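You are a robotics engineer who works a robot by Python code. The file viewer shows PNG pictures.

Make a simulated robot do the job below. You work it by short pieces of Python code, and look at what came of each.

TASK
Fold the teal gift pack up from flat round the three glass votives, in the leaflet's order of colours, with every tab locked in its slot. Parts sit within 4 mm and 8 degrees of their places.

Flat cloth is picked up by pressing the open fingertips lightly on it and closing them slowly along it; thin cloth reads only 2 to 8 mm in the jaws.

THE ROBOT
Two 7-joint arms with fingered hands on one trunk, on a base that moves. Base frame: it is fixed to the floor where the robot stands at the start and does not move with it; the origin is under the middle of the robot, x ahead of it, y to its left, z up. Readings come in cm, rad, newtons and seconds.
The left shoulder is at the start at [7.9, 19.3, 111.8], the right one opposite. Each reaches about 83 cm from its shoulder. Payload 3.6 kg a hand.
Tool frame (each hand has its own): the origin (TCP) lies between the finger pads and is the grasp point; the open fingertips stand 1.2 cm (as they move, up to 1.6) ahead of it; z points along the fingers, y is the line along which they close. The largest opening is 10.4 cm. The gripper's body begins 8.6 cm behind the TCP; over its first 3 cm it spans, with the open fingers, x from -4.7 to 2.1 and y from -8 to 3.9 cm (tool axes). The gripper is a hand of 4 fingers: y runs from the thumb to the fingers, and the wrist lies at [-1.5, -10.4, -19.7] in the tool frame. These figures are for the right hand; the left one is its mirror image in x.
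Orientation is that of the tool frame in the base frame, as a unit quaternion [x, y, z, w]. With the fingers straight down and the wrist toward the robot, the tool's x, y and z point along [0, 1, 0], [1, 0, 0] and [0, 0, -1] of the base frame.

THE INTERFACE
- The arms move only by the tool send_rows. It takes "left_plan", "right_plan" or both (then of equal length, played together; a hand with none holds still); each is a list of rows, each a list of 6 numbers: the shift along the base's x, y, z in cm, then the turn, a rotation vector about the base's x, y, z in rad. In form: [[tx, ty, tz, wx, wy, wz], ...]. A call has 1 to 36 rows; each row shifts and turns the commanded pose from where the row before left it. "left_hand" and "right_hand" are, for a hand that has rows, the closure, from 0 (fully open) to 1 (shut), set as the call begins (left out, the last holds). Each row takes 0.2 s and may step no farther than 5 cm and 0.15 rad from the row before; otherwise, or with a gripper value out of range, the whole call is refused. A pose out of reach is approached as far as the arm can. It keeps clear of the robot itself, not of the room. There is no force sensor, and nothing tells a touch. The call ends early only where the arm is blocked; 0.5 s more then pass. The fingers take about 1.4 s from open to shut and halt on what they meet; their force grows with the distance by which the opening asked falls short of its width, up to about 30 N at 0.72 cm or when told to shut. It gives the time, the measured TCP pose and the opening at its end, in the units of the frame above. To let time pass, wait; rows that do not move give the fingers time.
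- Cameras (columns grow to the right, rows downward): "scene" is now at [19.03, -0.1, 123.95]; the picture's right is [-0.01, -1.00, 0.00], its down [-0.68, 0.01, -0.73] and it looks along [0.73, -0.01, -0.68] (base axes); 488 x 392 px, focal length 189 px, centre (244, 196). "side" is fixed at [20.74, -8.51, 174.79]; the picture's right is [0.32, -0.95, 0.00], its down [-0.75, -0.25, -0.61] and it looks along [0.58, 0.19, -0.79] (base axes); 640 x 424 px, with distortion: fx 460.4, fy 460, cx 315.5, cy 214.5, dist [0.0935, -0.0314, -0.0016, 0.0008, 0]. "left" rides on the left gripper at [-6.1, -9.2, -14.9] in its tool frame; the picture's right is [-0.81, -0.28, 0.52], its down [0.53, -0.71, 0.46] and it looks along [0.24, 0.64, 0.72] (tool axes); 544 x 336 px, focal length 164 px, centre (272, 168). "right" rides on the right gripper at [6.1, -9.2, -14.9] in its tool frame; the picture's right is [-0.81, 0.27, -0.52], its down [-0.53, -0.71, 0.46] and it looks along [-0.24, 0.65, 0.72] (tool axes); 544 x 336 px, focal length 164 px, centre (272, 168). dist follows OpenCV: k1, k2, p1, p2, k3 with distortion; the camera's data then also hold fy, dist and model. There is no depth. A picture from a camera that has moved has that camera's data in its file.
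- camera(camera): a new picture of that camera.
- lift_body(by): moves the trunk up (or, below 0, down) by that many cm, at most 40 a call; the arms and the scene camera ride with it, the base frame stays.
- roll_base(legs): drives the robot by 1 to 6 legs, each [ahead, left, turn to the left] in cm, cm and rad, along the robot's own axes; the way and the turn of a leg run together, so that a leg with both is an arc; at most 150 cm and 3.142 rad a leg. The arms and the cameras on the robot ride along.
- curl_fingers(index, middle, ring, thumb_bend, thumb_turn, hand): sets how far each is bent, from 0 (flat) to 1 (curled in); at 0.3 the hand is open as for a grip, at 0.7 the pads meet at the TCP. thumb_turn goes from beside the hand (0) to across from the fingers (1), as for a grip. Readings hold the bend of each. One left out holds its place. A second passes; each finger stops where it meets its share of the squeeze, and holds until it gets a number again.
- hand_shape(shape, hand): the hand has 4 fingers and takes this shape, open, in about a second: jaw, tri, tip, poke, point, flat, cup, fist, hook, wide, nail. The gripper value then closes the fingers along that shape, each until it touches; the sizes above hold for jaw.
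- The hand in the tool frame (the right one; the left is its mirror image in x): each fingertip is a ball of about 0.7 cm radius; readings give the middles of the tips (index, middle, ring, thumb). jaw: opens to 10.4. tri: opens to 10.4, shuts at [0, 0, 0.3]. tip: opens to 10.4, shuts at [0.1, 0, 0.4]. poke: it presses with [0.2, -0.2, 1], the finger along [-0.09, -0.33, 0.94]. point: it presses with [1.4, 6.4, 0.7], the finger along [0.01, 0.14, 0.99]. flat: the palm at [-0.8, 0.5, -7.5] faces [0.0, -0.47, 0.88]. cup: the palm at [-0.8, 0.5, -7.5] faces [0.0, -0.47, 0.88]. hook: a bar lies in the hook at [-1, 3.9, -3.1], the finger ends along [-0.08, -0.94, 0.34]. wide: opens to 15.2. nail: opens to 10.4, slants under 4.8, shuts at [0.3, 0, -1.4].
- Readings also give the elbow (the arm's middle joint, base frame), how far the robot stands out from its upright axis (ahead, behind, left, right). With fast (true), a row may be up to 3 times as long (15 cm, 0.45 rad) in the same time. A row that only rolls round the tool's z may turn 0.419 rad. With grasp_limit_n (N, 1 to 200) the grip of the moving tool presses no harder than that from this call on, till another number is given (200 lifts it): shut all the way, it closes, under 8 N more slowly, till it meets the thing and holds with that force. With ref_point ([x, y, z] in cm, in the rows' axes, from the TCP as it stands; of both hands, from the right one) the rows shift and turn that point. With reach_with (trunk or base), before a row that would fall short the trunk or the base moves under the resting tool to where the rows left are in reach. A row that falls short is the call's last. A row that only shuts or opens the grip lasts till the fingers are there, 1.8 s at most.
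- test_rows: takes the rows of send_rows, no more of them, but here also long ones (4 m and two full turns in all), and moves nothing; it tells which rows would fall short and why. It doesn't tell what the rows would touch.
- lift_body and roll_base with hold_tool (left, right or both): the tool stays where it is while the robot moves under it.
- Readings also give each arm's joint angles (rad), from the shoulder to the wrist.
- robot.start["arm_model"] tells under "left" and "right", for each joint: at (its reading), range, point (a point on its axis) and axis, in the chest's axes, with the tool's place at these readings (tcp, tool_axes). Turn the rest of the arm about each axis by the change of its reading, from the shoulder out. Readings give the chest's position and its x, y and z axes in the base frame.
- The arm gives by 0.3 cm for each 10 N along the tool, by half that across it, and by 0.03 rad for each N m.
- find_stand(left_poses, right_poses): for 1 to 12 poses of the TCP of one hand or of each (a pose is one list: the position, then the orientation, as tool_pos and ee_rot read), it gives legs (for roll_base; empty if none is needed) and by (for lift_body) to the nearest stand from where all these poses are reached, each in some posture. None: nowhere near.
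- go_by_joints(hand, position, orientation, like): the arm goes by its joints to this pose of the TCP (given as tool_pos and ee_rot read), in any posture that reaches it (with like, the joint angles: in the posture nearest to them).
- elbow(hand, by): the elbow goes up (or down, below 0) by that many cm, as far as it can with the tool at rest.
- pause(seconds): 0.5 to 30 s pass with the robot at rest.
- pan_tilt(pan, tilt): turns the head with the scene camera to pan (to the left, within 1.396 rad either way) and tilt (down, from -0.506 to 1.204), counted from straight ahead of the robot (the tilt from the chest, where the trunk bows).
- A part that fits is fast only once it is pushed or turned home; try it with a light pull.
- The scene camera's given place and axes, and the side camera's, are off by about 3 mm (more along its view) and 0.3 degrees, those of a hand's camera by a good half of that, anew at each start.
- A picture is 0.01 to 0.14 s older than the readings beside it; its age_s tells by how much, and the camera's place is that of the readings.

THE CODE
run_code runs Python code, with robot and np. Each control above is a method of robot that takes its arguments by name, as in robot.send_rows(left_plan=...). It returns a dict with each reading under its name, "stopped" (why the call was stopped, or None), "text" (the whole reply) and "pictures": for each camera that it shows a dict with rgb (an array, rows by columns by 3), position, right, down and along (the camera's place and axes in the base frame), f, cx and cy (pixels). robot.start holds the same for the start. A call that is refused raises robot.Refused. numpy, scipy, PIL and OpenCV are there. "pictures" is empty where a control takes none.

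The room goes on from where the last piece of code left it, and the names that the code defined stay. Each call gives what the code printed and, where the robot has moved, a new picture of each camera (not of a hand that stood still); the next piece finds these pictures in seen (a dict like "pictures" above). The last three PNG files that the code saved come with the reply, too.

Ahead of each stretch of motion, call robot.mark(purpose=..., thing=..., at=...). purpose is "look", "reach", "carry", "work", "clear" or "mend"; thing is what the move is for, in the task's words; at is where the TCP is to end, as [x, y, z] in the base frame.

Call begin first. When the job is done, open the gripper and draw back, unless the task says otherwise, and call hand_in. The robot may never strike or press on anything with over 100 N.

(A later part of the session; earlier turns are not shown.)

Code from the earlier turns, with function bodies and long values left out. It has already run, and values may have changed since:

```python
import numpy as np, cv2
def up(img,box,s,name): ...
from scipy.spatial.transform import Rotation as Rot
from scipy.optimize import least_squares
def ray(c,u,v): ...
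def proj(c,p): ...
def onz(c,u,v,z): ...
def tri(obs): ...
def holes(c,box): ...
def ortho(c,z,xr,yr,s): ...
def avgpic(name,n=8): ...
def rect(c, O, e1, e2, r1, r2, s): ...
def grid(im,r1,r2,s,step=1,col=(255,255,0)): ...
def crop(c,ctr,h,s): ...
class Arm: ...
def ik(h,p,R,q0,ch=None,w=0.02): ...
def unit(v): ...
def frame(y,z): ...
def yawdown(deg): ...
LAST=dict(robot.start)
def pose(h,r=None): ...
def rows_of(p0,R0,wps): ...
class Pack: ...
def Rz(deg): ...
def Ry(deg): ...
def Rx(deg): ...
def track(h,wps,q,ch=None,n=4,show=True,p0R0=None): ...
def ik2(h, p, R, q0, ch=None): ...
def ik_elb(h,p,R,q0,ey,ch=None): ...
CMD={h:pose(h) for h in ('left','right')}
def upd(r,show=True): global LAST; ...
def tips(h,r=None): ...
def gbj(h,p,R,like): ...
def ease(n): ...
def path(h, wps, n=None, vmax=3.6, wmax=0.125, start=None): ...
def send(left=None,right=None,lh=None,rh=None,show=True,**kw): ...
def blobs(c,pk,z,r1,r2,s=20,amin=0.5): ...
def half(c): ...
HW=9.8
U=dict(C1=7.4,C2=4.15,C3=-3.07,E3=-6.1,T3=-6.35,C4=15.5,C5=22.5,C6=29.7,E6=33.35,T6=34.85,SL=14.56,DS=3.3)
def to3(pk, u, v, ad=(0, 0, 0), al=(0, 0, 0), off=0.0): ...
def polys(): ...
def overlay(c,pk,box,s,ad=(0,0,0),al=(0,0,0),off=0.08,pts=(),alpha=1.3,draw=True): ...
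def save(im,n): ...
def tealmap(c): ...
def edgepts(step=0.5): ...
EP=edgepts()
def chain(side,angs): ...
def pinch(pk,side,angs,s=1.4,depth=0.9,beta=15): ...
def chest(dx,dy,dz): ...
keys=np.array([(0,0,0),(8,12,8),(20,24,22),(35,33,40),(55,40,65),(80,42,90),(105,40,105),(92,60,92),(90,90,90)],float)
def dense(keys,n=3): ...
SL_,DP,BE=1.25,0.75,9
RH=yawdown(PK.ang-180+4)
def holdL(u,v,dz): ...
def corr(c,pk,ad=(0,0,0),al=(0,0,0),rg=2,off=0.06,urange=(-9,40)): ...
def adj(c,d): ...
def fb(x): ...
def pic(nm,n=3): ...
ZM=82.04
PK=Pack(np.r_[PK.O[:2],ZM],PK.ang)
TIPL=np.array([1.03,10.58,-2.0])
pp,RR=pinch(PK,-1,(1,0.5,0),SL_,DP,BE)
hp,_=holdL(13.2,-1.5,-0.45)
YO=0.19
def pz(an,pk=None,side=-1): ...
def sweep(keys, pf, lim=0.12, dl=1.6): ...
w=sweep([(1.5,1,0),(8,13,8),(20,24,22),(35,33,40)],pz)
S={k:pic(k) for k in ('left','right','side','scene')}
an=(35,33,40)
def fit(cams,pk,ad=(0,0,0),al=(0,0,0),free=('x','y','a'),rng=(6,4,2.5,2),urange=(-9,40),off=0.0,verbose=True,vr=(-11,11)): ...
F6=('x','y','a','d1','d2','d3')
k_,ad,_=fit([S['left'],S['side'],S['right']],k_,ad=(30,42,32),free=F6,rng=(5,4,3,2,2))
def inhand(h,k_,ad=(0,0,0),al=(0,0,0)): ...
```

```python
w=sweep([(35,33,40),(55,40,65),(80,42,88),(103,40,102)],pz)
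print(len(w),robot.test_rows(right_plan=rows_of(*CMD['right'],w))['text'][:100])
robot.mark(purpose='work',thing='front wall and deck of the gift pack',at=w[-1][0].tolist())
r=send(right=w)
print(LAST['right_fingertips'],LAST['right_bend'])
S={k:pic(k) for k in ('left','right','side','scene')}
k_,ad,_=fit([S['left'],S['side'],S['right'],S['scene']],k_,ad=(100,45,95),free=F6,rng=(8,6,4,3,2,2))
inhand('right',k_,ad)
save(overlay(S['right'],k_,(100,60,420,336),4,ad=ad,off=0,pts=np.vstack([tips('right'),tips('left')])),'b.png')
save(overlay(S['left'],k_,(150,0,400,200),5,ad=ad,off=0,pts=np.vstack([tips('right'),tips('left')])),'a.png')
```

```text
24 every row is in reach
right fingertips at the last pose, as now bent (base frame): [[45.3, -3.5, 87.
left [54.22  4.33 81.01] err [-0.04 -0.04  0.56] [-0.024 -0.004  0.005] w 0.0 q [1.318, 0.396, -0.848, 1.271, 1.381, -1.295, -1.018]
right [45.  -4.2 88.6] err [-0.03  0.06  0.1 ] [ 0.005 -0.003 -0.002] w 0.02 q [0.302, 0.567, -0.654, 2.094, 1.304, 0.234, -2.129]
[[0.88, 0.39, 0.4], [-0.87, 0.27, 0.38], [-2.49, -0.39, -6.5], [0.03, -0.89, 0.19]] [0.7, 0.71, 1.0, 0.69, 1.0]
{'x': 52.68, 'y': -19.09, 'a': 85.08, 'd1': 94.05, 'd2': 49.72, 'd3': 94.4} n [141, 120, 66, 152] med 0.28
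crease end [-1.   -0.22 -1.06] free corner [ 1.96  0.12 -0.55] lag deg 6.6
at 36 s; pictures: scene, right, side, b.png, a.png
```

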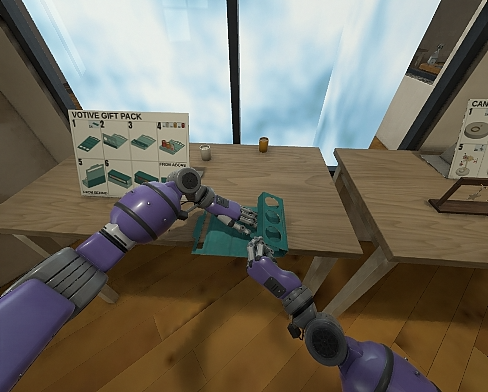

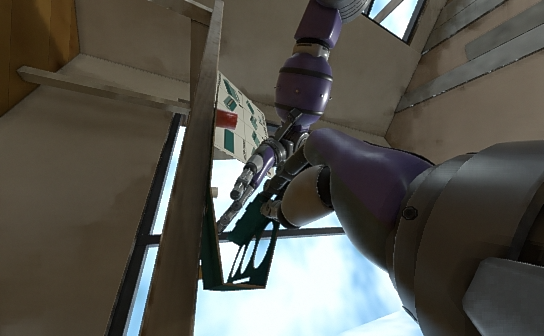

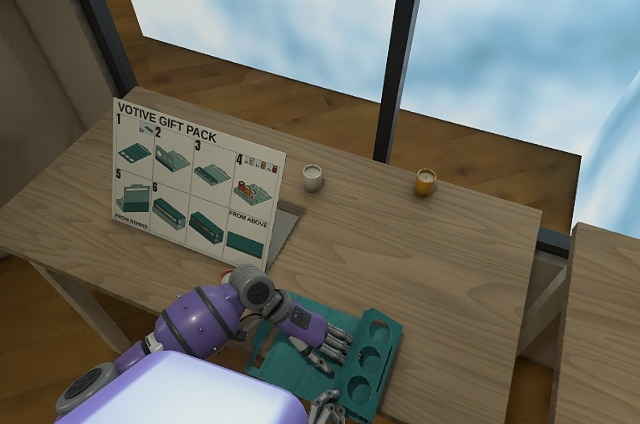

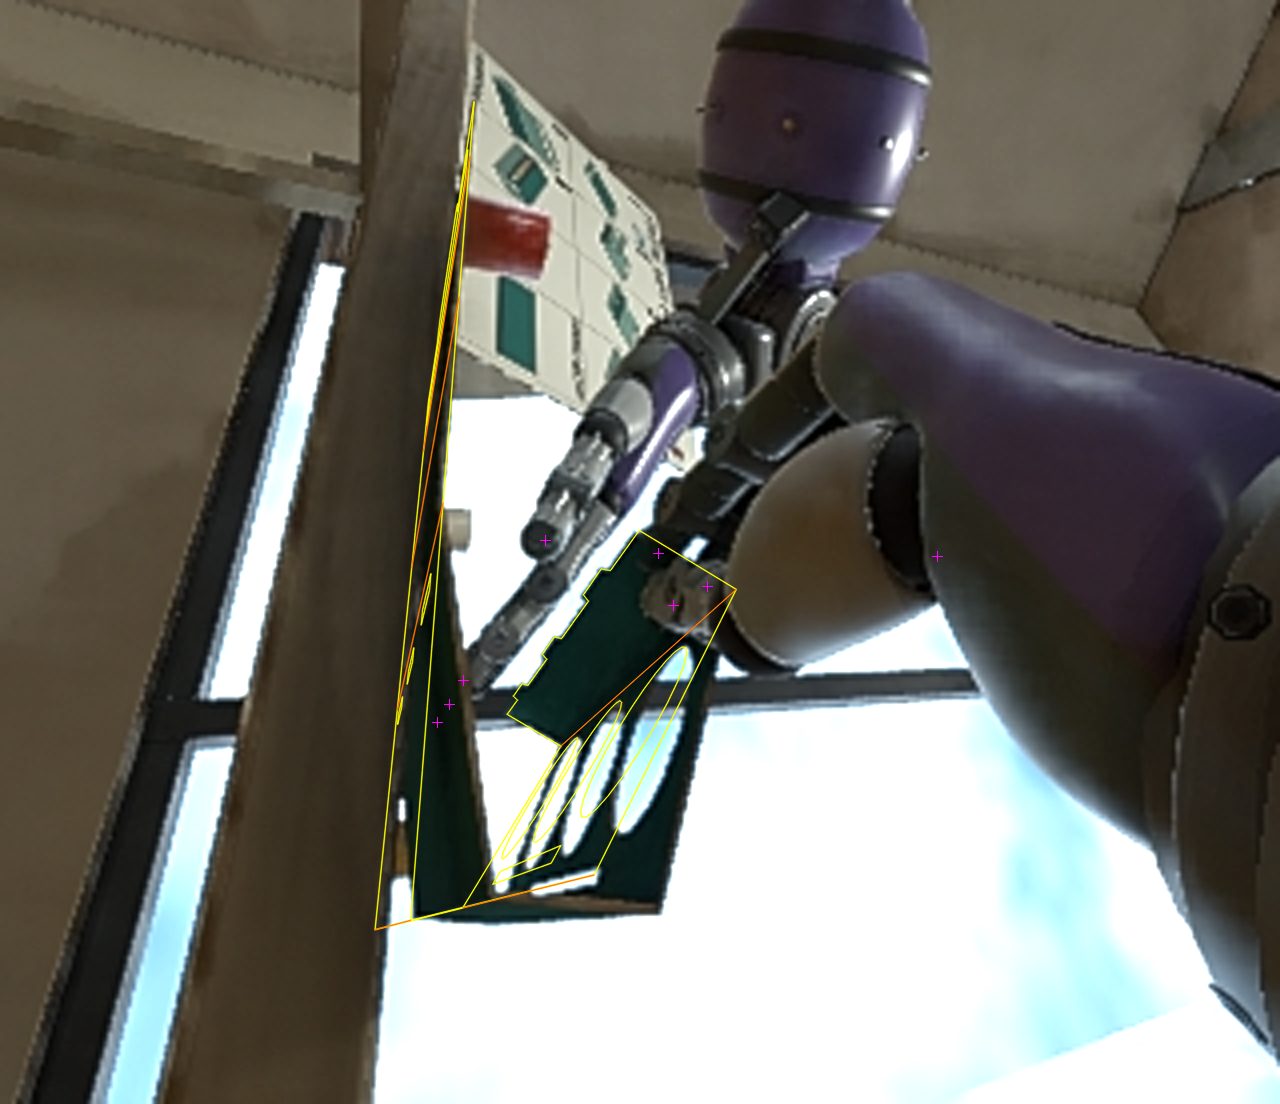

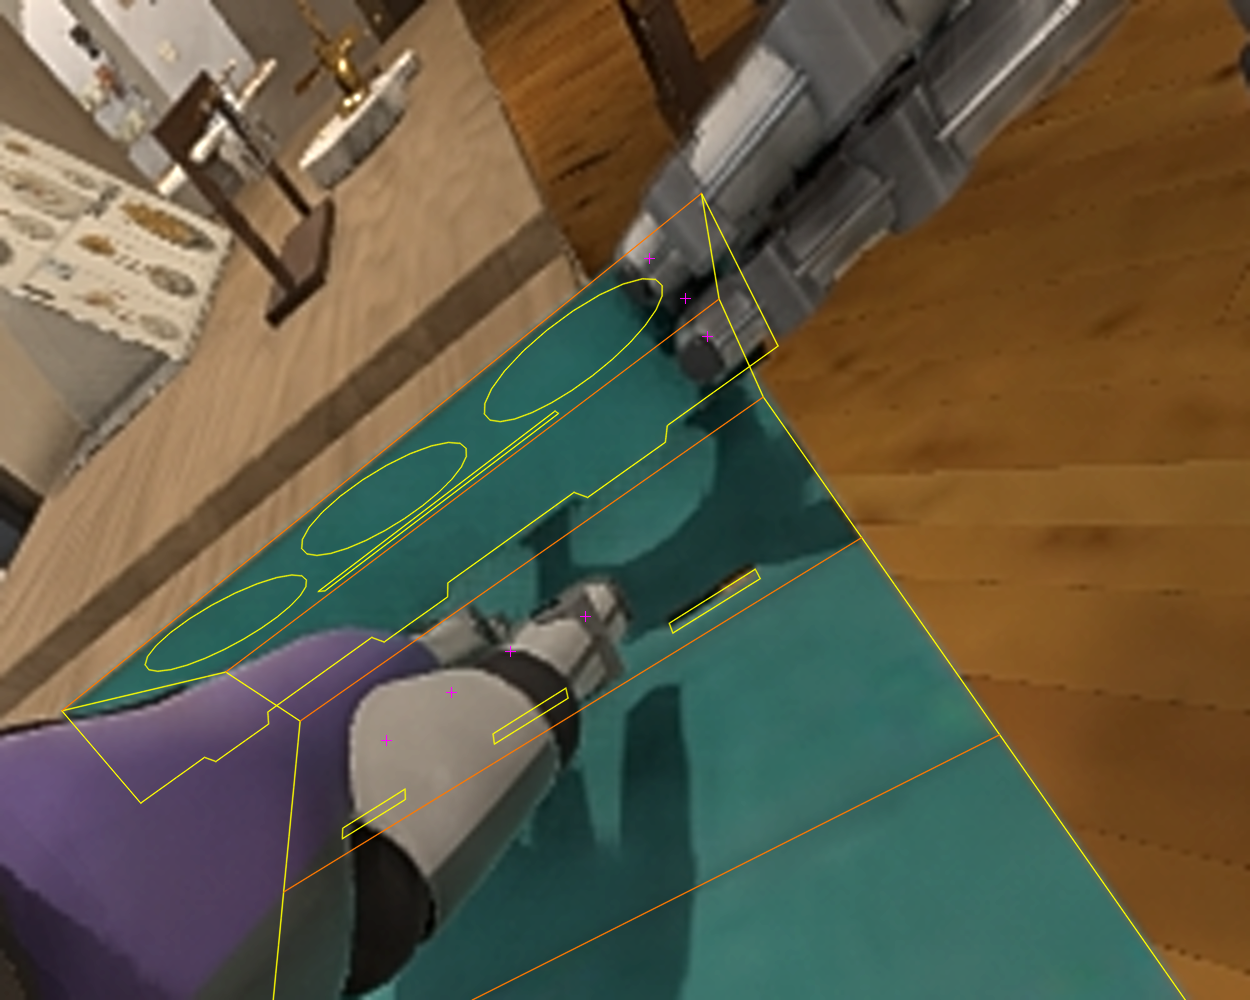

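```python
def to3(pk,u,v,ad=(0,0,0),al=(0,0,0),off=0.0):
    a0=ad[3] if len(ad)>3 else 0
    if u<=U['C4']: side,hs,an=-1,[U['C4'],U['C1'],U['C2'],U['C3']],[a0,*ad[:3]]
    else: side,hs,an=1,[U['C4'],U['C5'],U['C6']],al
    pu,pzz=hs[0],0.;ph=0
    for i in range(len(hs)):
        ph+=an[i]*0.0174532925;c_,s_=np.cos(ph),np.sin(ph)
        if i<len(hs)-1 and side*(u-hs[i+1])>0: l=abs(hs[i+1]-hs[i]);pu+=l*side*c_;pzz+=l*s_
        else: l=abs(u-hs[i]);pu+=l*side*c_;pzz+=l*s_;break
    return pk.w(pu-off*side*s_,v,pzz+off*c_)
import inspect
def fit(cams,pk,ad=(0,0,0,0),al=(0,0,0),free=('x','y','a'),rng=(6,4,2.5,2),urange=(-9,40),off=0.0,verbose=True,vr=(-11,11)):
    ad=tuple(ad)+(0,)*(4-len(ad))
    names=['x','y','z','a','d1','d2','d3','d0','l1','l2','l3']
    x=dict(zip(names,[*pk.O,pk.ang,*ad,*al]))
    def unpack(x): return Pack([x['x'],x['y'],x['z']],x['a']),(x['d1'],x['d2'],x['d3'],x['d0']),(x['l1'],x['l2'],x['l3'])
    ep=[e for e in EP if urange[0]<=e[0][0]<=urange[1] and vr[0]<=e[0][1]<=vr[1]]
    def P3(x,eps,dd=0):
        k,a1,a2=unpack(x);return np.array([to3(k,*(e[0]+dd*e[1]),a1,a2,off) for e in eps])
    IM=[c['rgb'].astype(np.float32) for c in cams]
    tl=lambda v:(v[1]-v[0])/(v[1]+v[0]+8) if v[2]<1.25*v[1]+4 and v[0]<110 else -0.1
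    for rg in rng:
        data=[]
        Pa,Pb=P3(x,ep),P3(x,ep,0.05)
        for c,im in zip(cams,IM):
            hc=half(c);q=proj(hc,Pa);t=proj(hc,Pb)-q;t/=np.linalg.norm(t,axis=1)[:,None]+1e-9;nn=np.stack([-t[:,1],t[:,0]],1)
            ss=np.arange(-rg,rg+0.01,0.25);idx=[];tg=[]
            ok=(((Pa-c['position'])@c['along'])>2)&(q[:,0]>rg+1)&(q[:,0]<im.shape[1]-rg-2)&(q[:,1]>rg+1)&(q[:,1]<im.shape[0]-rg-2)
            pp_=(q[:,None,:]+ss[None,:,None]*nn[:,None,:]).astype(np.float32)
            PR=cv2.remap(im,pp_[...,0],pp_[...,1],cv2.INTER_LINEAR)
            for i in np.nonzero(ok)[0]:
                pr=PR[i];a0,a1=pr[0],pr[-1];t0,t1=tl(a0),tl(a1)
                if not((t0>0.2 and t1<0.1) or (t1>0.2 and t0<0.1)): continue
                o_=a1 if t0>0.2 else a0
                if not(o_[0]>o_[2]*1.12+3 or o_.min()>150): continue
                d_=a1-a0;m=((pr-a0)@d_)/(d_@d_)-0.5;cr=np.nonzero(m[:-1]*m[1:]<0)[0]
                if len(cr)==0: continue
                sx=ss[cr]+0.25*(-m[cr])/(m[cr+1]-m[cr]);sx=sx[np.argmin(abs(sx))]
                idx.append(i);tg.append(q[i]+sx*nn[i])
            data.append((hc,np.array(idx,int),np.array(tg).reshape(-1,2),nn[idx]))
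        x00=np.array([x[k] for k in free],float)
        def f(v):
            Pv=P3({**x,**dict(zip(free,v))},ep)
            return np.concatenate([((proj(hc,Pv[idx])-tg)*nn).sum(1) for hc,idx,tg,nn in data]+[0.02*(v-x00)])
        r=least_squares(lambda dv:f(x00+dv),np.zeros(len(free)),loss='soft_l1',f_scale=0.4,x_scale=[1 if k in 'xyz' else 5 for k in free])
        x.update(zip(free,x00+r.x))
    if verbose: print({k:round(float(x[k]),2) for k in free},'n',[len(d[1]) for d in data],'med',np.median(abs(r.fun)).round(2))
    return unpack(x)
F7=F6+('d0',)
ALL=lambda:[S['left'],S['side'],S['right'],S['scene']]
k_,ad,_=fit(ALL(),k_,ad=(92,40,99,11),free=F7,rng=(8,6,4,3,2,2))
inhand('right',k_,ad)
save(overlay(S['right'],k_,(180,150,320,310),8,ad=ad,off=0,pts=np.vstack([tips('right'),tips('left')]),alpha=2),'b.png')
save(overlay(S['side'],k_,(230,280,430,424),6,ad=ad,off=0,pts=np.vstack([tips('right'),tips('left')]),alpha=1.6),'a.png')
print([k_.loc(t).round(2) for t in tips('left')])
```

```text
{'x': 52.71, 'y': -19.09, 'a': 85.14, 'd1': 67.37, 'd2': 78.28, 'd3': 92.5, 'd0': 15.93} n [242, 133, 65, 169] med 0.21
crease end [-0.91  0.52 -1.01] free corner [ 2.04  0.03 -0.52] lag deg -9.5
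[array([13.86,  0.68,  1.68]), array([13.11, -1.8 ,  1.14]), array([14.18, -3.81,  1.69]), array([17.6 ,  3.89,  3.8 ])]
at 36 s; pictures: b.png, a.png
```

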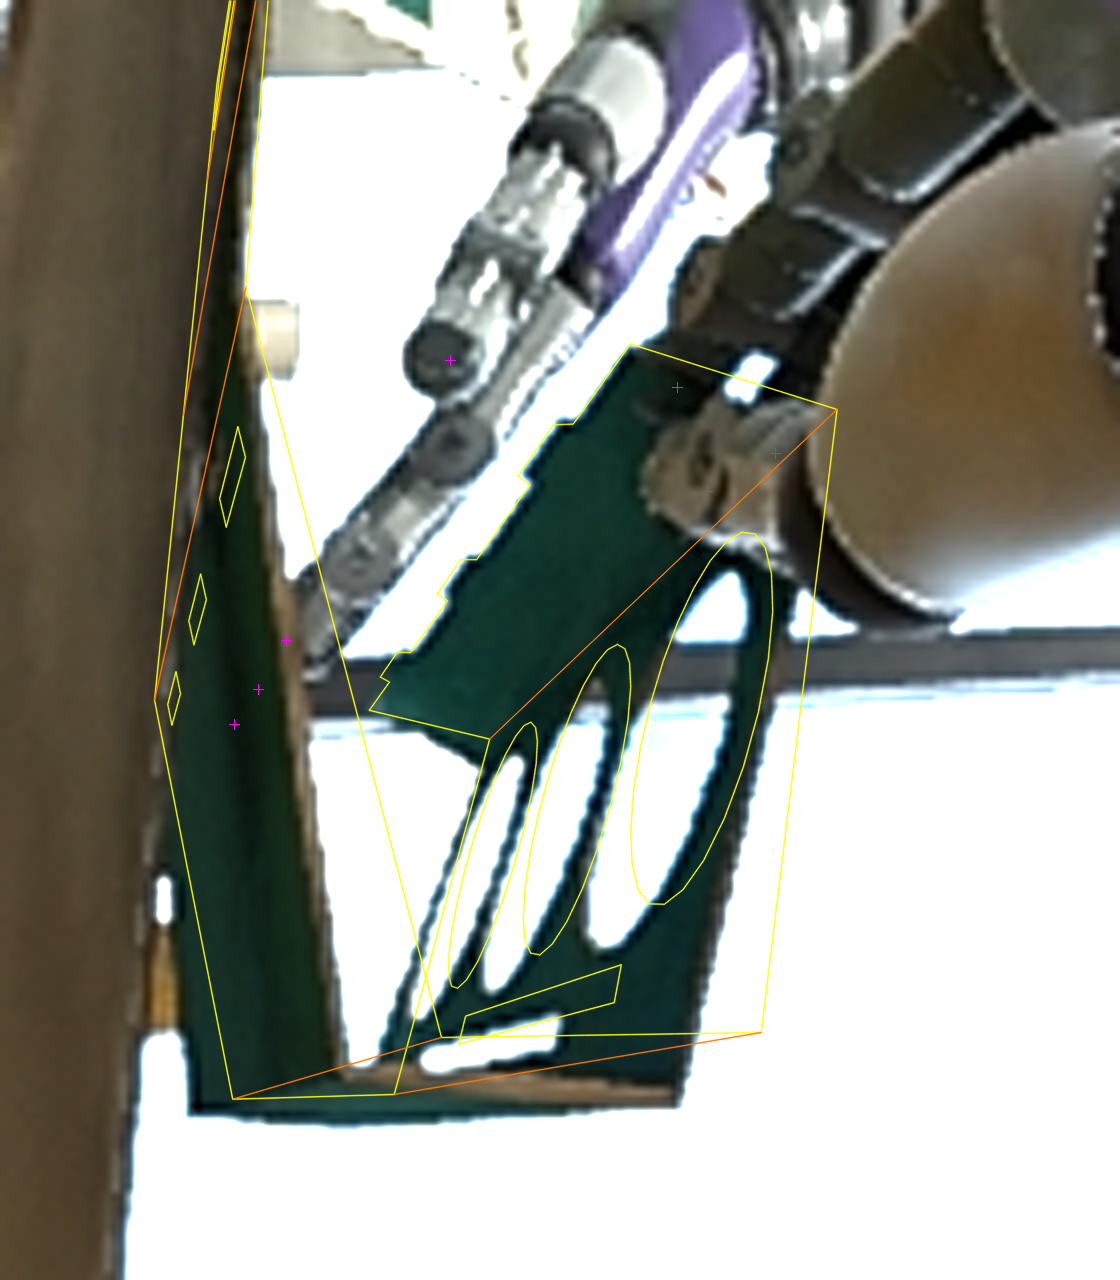

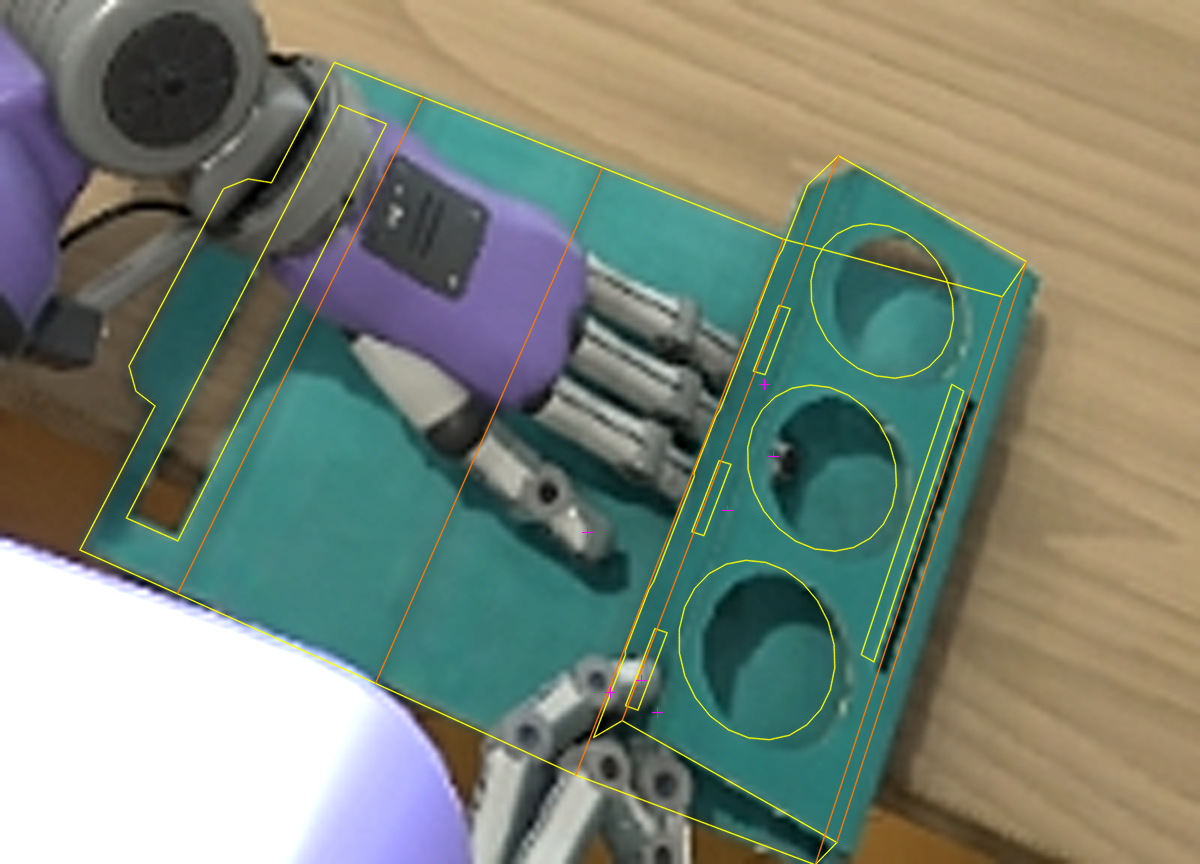

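```python
def onv(c,k,px,box,s,v):
    u_=(px[0]+0.5)/s-0.5+box[0];v_=(px[1]+0.5)/s-0.5+box[1]
    o,d=ray(half(c),u_,v_);t=(v-(o-k.O)@k.v)/(d@k.v);return k.loc(o+t*d)[[0,2]]
k_=Pack([52.7,-19.09,ZM],85.1)
pts={n:onv(S['right'],k_,px,(180,150),8,v) for n,px,v in (('C4n',(247,290),HW),('C1n',(340,1072),HW),('C2n',(674,1095),HW),('En',(630,345),HW),('C1f',(190,1113),-HW),('C2f',(350,1125),-HW),('C3f',(480,765),-HW),('Ef',(372,710),-HW))}
for n,p_ in pts.items(): print(n,p_.round(2))
k_,ad,_=fit(ALL(),k_,ad=(74,67,88,9),free=F7,rng=(3,2,2,1.5))
inhand('right',k_,ad)
save(overlay(S['right'],k_,(180,150,320,310),8,ad=ad,off=0,pts=np.vstack([tips('right'),tips('left')]),alpha=2),'b.png')
save(overlay(S['side'],k_,(230,280,430,424),6,ad=ad,off=0,pts=np.vstack([tips('right'),tips('left')]),alpha=1.6),'a.png')
```

```text
C4n [15.45  0.02]
C1n [7.56 1.31]
C2n [6.94 4.46]
En [14.99  4.82]
C1f [7.6  1.44]
C2f [6.94 4.56]
C3f [13.6   7.48]
Ef [15.01  4.89]
{'x': 52.72, 'y': -19.1, 'a': 85.15, 'd1': 69.59, 'd2': 75.81, 'd3': 84.27, 'd0': 9.81} n [138, 134, 67, 178] med 0.2
crease end [-1.09 -0.18 -1.05] free corner [ 1.89  0.1  -0.54] lag deg 5.3
at 36 s; pictures: b.png, a.png
```

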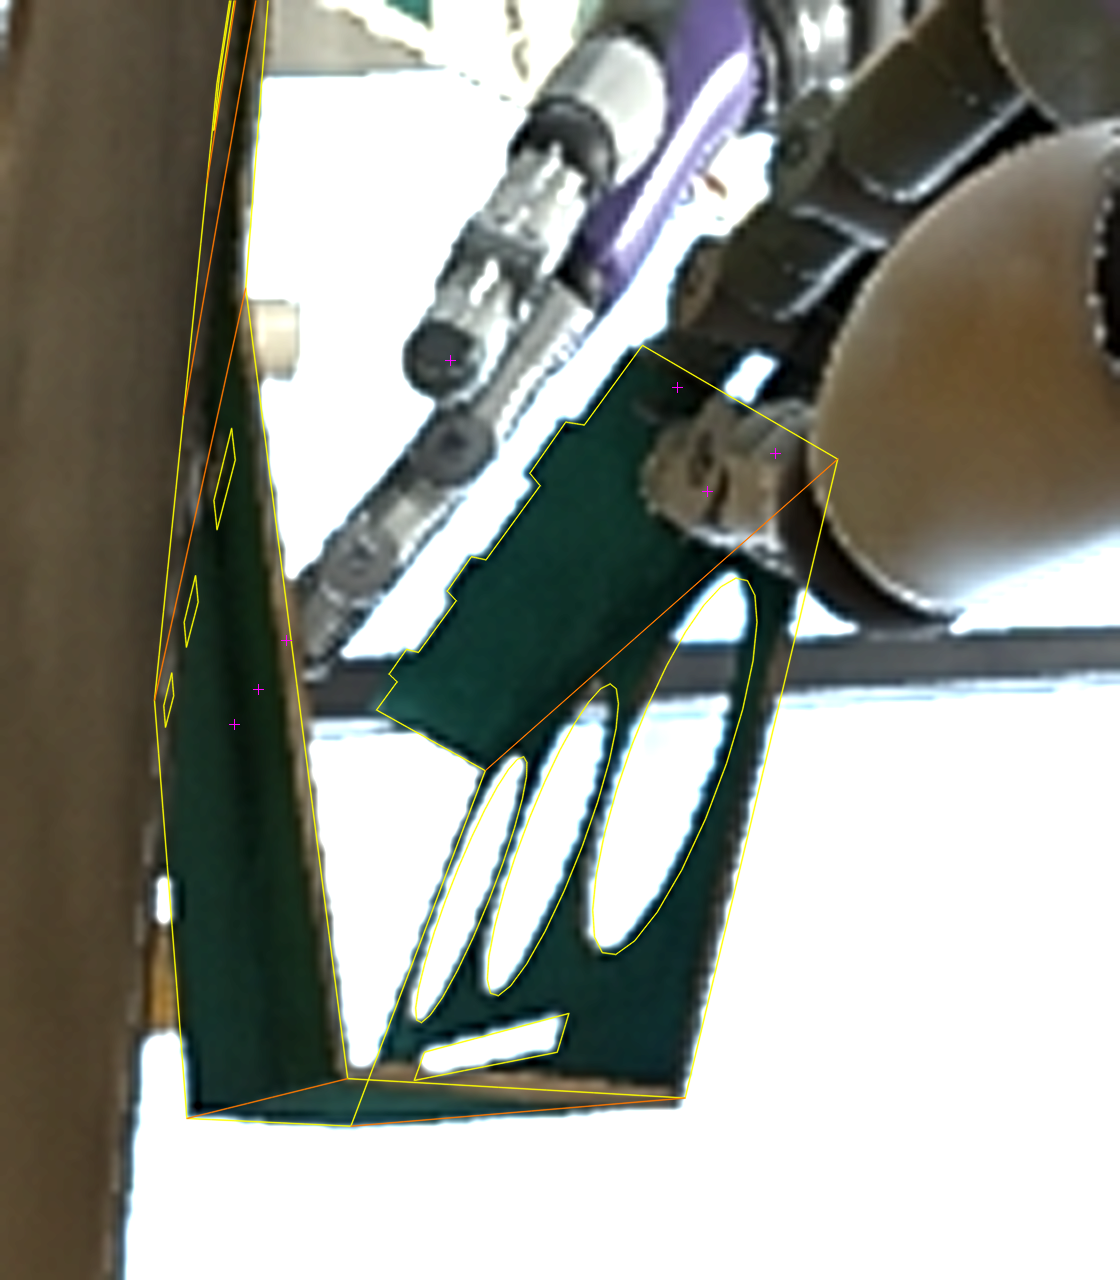

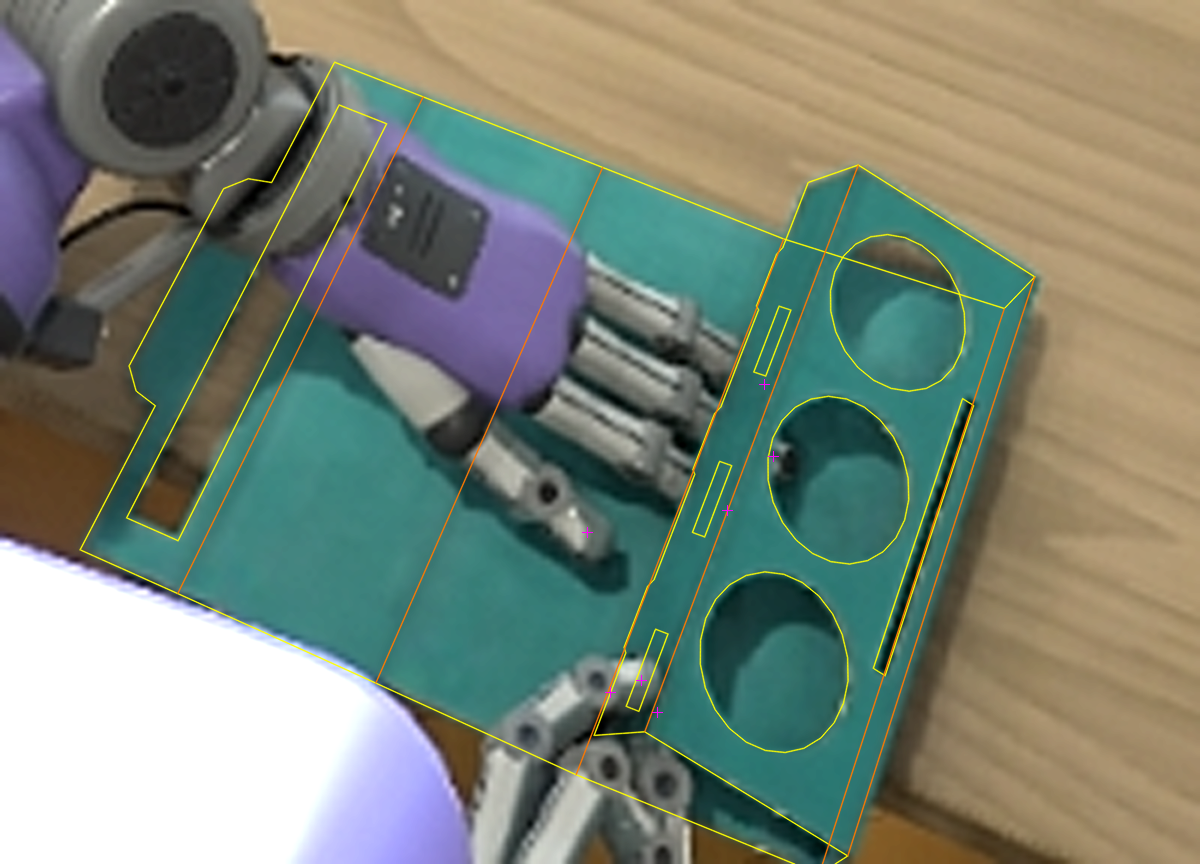

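```python
PK=k_
def Rax(ax,deg): return Rot.from_rotvec(unit(ax)*np.radians(deg)).as_matrix()
def tipL(u,v,z,pit):
    R_=Rax(PK.v,-pit)@RH
    return PK.w(u,v,z)-R_@TIPL,R_
for pit in (0,22): print(pit,PK.loc(tipL(10,0,0,pit)[0]+tipL(10,0,0,pit)[1]@[1.5,-10.4,-19.7]))
wl=path('left',[tipL(14.2,-1.8,1.5,0),tipL(17.2,-2,3.0,0),tipL(18.3,-2.3,6.5,6),tipL(16,-2.7,10.3,15),tipL(11,-3,10.3,22)],vmax=2.2)
print(len(wl),robot.test_rows(left_plan=rows_of(*CMD['left'],wl))['text'])
```

```text
0 [30.916  1.707 17.7  ]
22 [22.762  1.707 24.246]
12 every row is in reach
left fingertips at the last pose, as now bent (base frame): [[54.4, -7.7, 93.3], [56.7, -8.4, 92.5], [58.9, -7.8, 93.4], [51.4, -4.9, 96.7]]
at 36 s; pictures: scene, side
```

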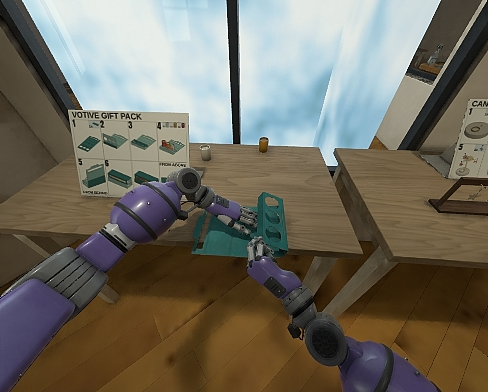

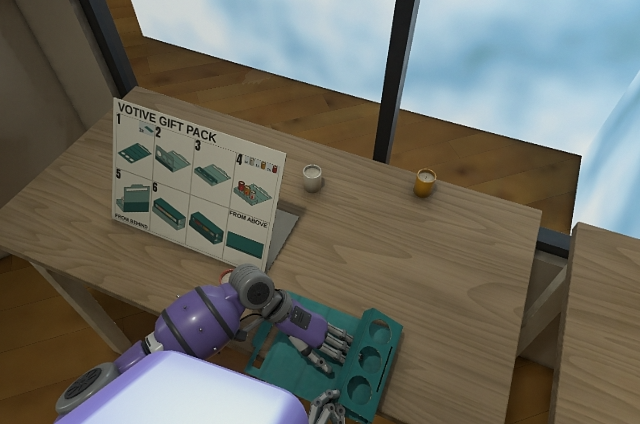

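```python
robot.mark(purpose='reach',thing='deck of the gift pack',at=wl[-1][0].tolist())
r=send(left=wl)
S={k:pic(k) for k in ('left','right','side','scene')}
save(overlay(S['right'],k_,(160,130,320,336),6,ad=ad,off=0,pts=np.vstack([tips('right'),tips('left')]),alpha=2),'b.png')
save(overlay(S['side'],k_,(230,280,430,424),6,ad=ad,off=0,pts=np.vstack([tips('right'),tips('left')]),alpha=1.6),'a.png')
```

```text
left [55.46  2.07 94.54] err [ 0.05 -0.09  0.15] [-0.002 -0.004  0.   ] w 0.0 q [1.7, 0.237, -1.009, 1.299, 1.225, -1.67, -0.653]
right [45.01 -4.22 88.57] err [-0.02  0.04  0.07] [ 0.005 -0.003 -0.002] w 0.02 q [0.302, 0.569, -0.654, 2.096, 1.302, 0.236, -2.126]
at 39 s; pictures: scene, left, side, b.png, a.png
```

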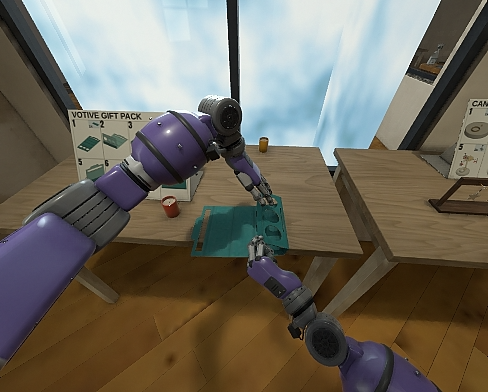

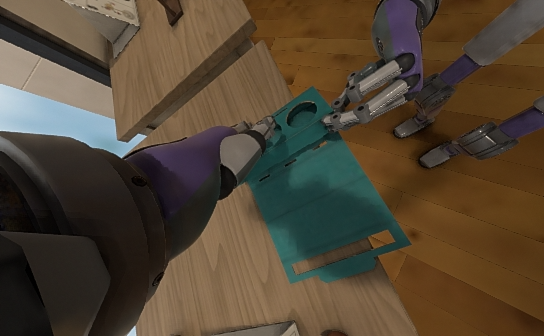

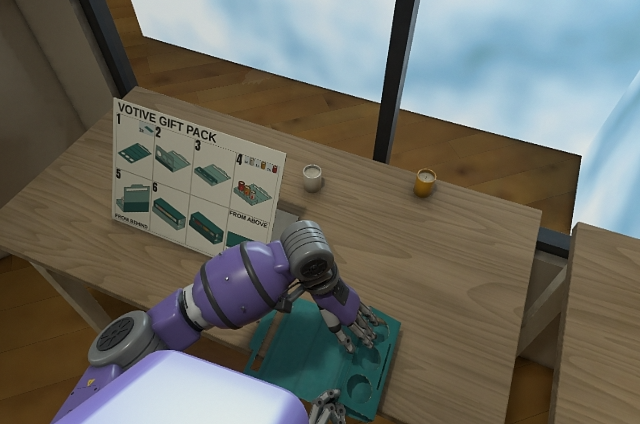

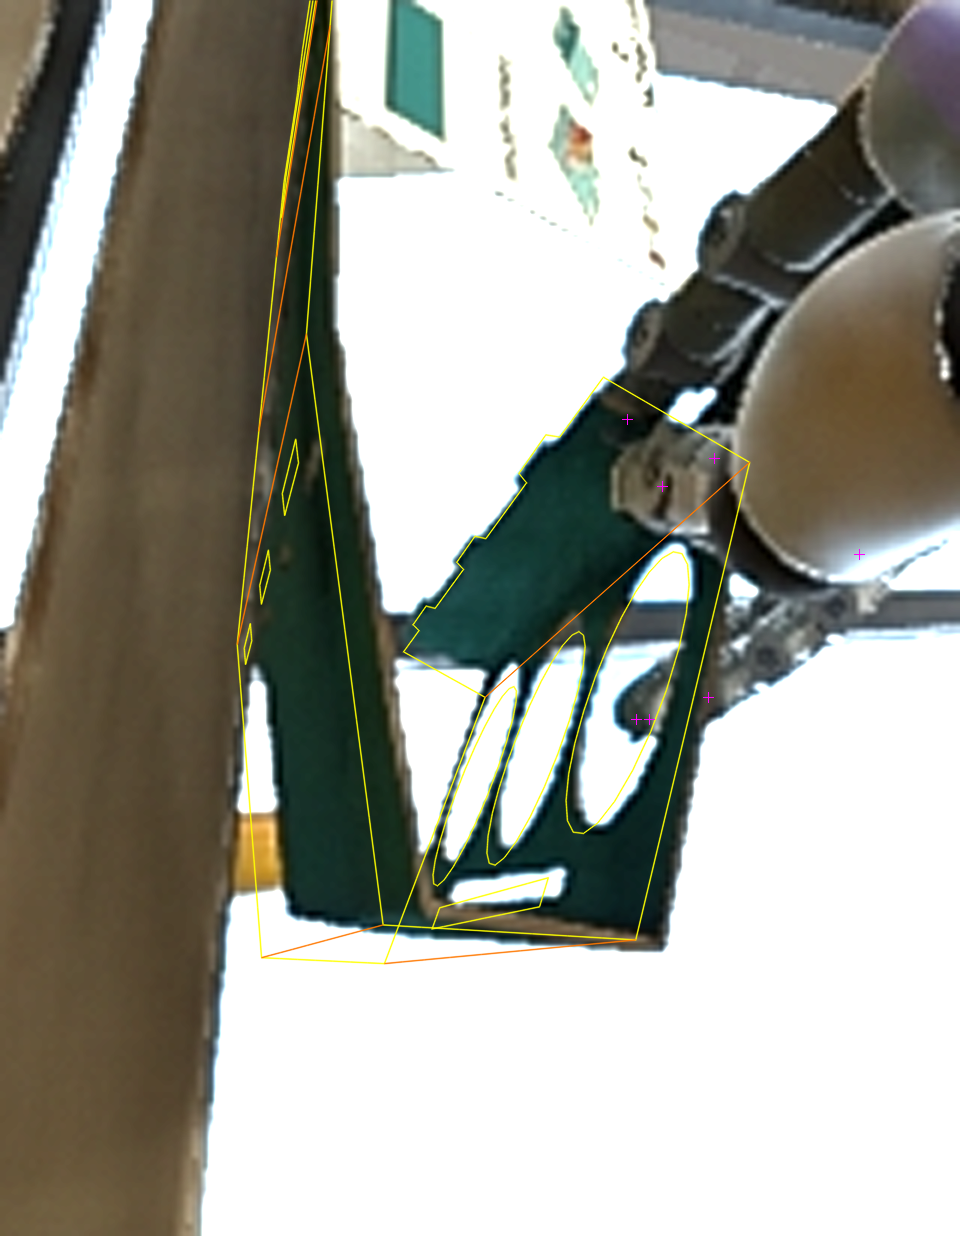

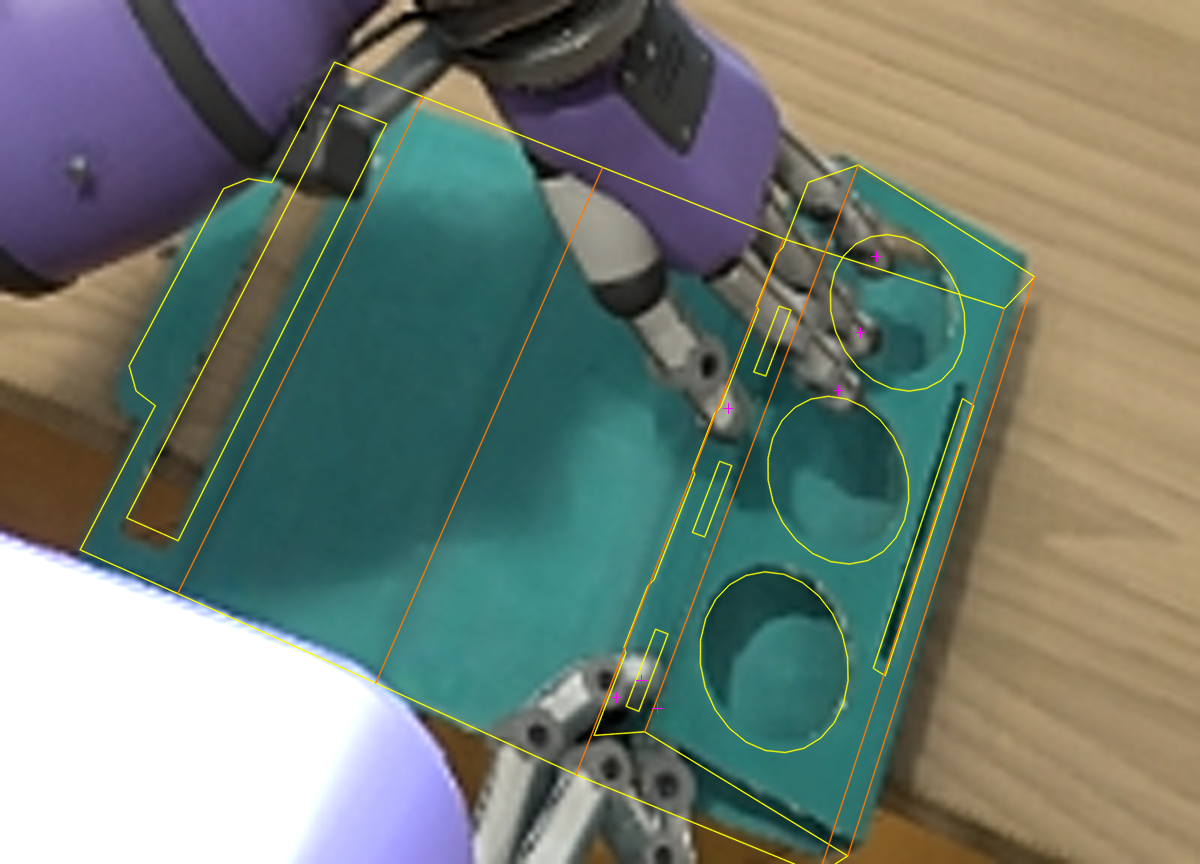

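```python
k0=Pack([53.45,-19.1,ZM+0.4],88.0)
k_,ad,al=fit(ALL(),k0,ad=(67,76,88,11),al=(-3,3,0),free=F7+('z','l1','l2'),rng=(4,3,2,2,1.5))
inhand('right',k_,ad)
save(overlay(S['right'],k_,(160,130,320,336),6,ad=ad,al=al,off=0,pts=np.vstack([tips('right'),tips('left')]),alpha=2),'b.png')
save(overlay(S['left'],k_,(220,70,430,300),5,ad=ad,al=al,off=0,pts=np.vstack([tips('right'),tips('left')]),alpha=1.6),'a.png')
kk=Pack(np.r_[k_.O[:2],ZM],k_.ang)
for n in ('C4','C1','C2','C3','T3'): print(n,kk.loc(to3(k_,U[n],0,ad,al)).round(2))
print(LAST['right_fingertips'])
```

```text
{'x': 53.37, 'y': -18.66, 'a': 87.62, 'd1': 48.16, 'd2': 98.79, 'd3': 75.14, 'd0': 12.01, 'z': 82.41, 'l1': -1.81, 'l2': 2.53} n [125, 82, 53, 180] med 0.24
crease end [-1.29 -0.85 -1.04] free corner [ 1.65 -0.29 -0.6 ] lag deg 10.7
C4 [15.5   0.    0.37]
C1 [ 7.58 -0.    2.06]
C2 [ 5.96 -0.    4.88]
C3 [12.7  -0.    7.47]
T3 [14.62 -0.    4.81]
[[0.84, 0.19, 0.36], [-1.07, 0.37, 0.26], [-2.49, -0.39, -6.5], [-0.19, -0.74, 0.19]]
at 39 s; pictures: b.png, a.png
```

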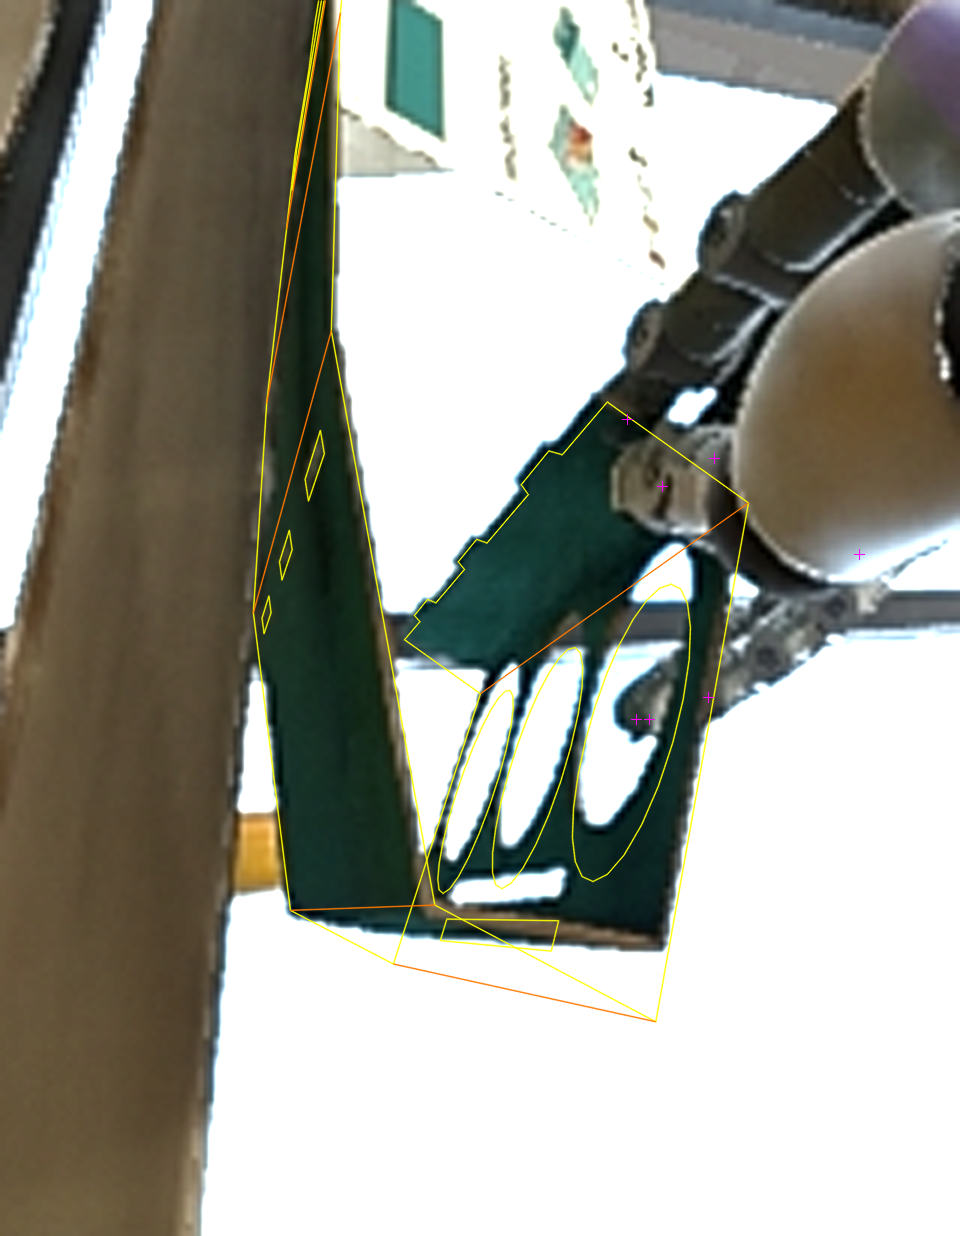

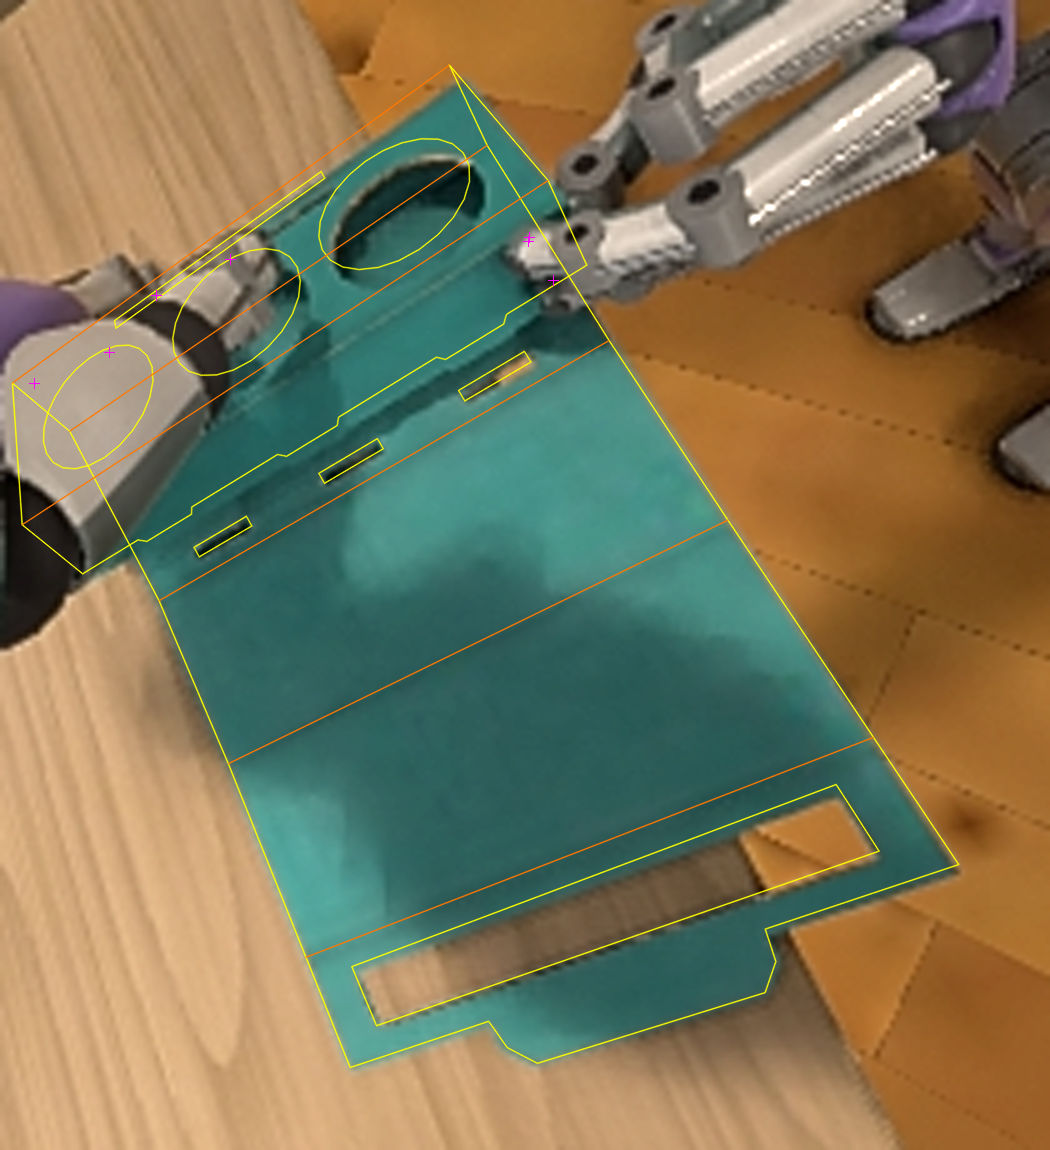

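```python
def unc(px,box,s): return np.array([(px[0]+0.5)/s-0.5+box[0],(px[1]+0.5)/s-0.5+box[1]])
def ptfit(obs,pk,ad,al,free,prior=0.01):
    ad=tuple(ad)+(0,)*(4-len(ad))
    names=['x','y','z','a','d1','d2','d3','d0','l1','l2','l3'];x=dict(zip(names,[*pk.O,pk.ang,*ad,*al]))
    def unpack(x): return Pack([x['x'],x['y'],x['z']],x['a']),(x['d1'],x['d2'],x['d3'],x['d0']),(x['l1'],x['l2'],x['l3'])
    x00=np.array([x[k] for k in free],float)
    def f(dv):
        k,a1,a2=unpack({**x,**dict(zip(free,x00+dv))})
        return np.concatenate([proj(half(c),to3(k,u,v,a1,a2))-px for c,(u,v),px in obs]+[prior*dv])
    r=least_squares(f,np.zeros(len(free)));x.update(zip(free,x00+r.x))
    print({k:round(float(x[k]),2) for k in free},r.fun[:2*len(obs)].round(1));return unpack(x)
bx=(160,130);ob=[(S['right'],uv,unc(px,bx,6)) for uv,px in (((U['C1'],HW),(428,912)),((U['C2'],HW),(660,942)),((U['C1'],-HW),(290,914)),((U['C3'],-HW),(487,667)),((U['E3'],-HW),(398,657)))]
ob+=[(S['left'],uv,unc(px,(220,70),5)) for uv,px in (((U['SL'],6),(496,376)),((U['SL'],0),(352,462)),((U['SL'],-6),(224,536)),((U['C2'],HW),(458,87)),((U['E6'],HW),(958,868)),((U['E6'],-HW),(350,1069)))]
k_,ad,al=ptfit(ob,k_,(67,76,88,11),(-3,3,0),F7+('z','l1','l2'))
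inhand('right',k_,ad)
save(overlay(S['right'],k_,(160,130,320,336),6,ad=ad,al=al,off=0,pts=np.vstack([tips('right'),tips('left')]),alpha=2),'b.png')
kk=Pack(np.r_[k_.O[:2],ZM],k_.ang)
for n in ('C4','C1','C2','C3','T3'): print(n,kk.loc(to3(k_,U[n],0,ad,al)).round(2))
```

```text
{'x': 53.43, 'y': -18.68, 'a': 87.68, 'd1': 64.4, 'd2': 81.74, 'd3': 103.04, 'd0': 11.96, 'z': 82.3, 'l1': 0.51, 'l2': 0.08} [-0.6 -0.5  0.4 -0.3 -0.8 -0.5  0.3 -0.1 -0.2 -0.  -0.7  0.1 -0.4 -0.1 -0.3  0.1  0.  -1.6  0.1 -0.6 -0.4  0. ]
crease end [-1.26 -0.01 -1.  ] free corner [ 1.61 -0.87 -0.56] lag deg -16.6
C4 [15.5   0.    0.26]
C1 [ 7.58 -0.    1.94]
C2 [6.81 0.   5.1 ]
C3 [13.51 -0.    7.79]
T3 [14.01  0.    4.55]
at 39 s; pictures: b.png
```

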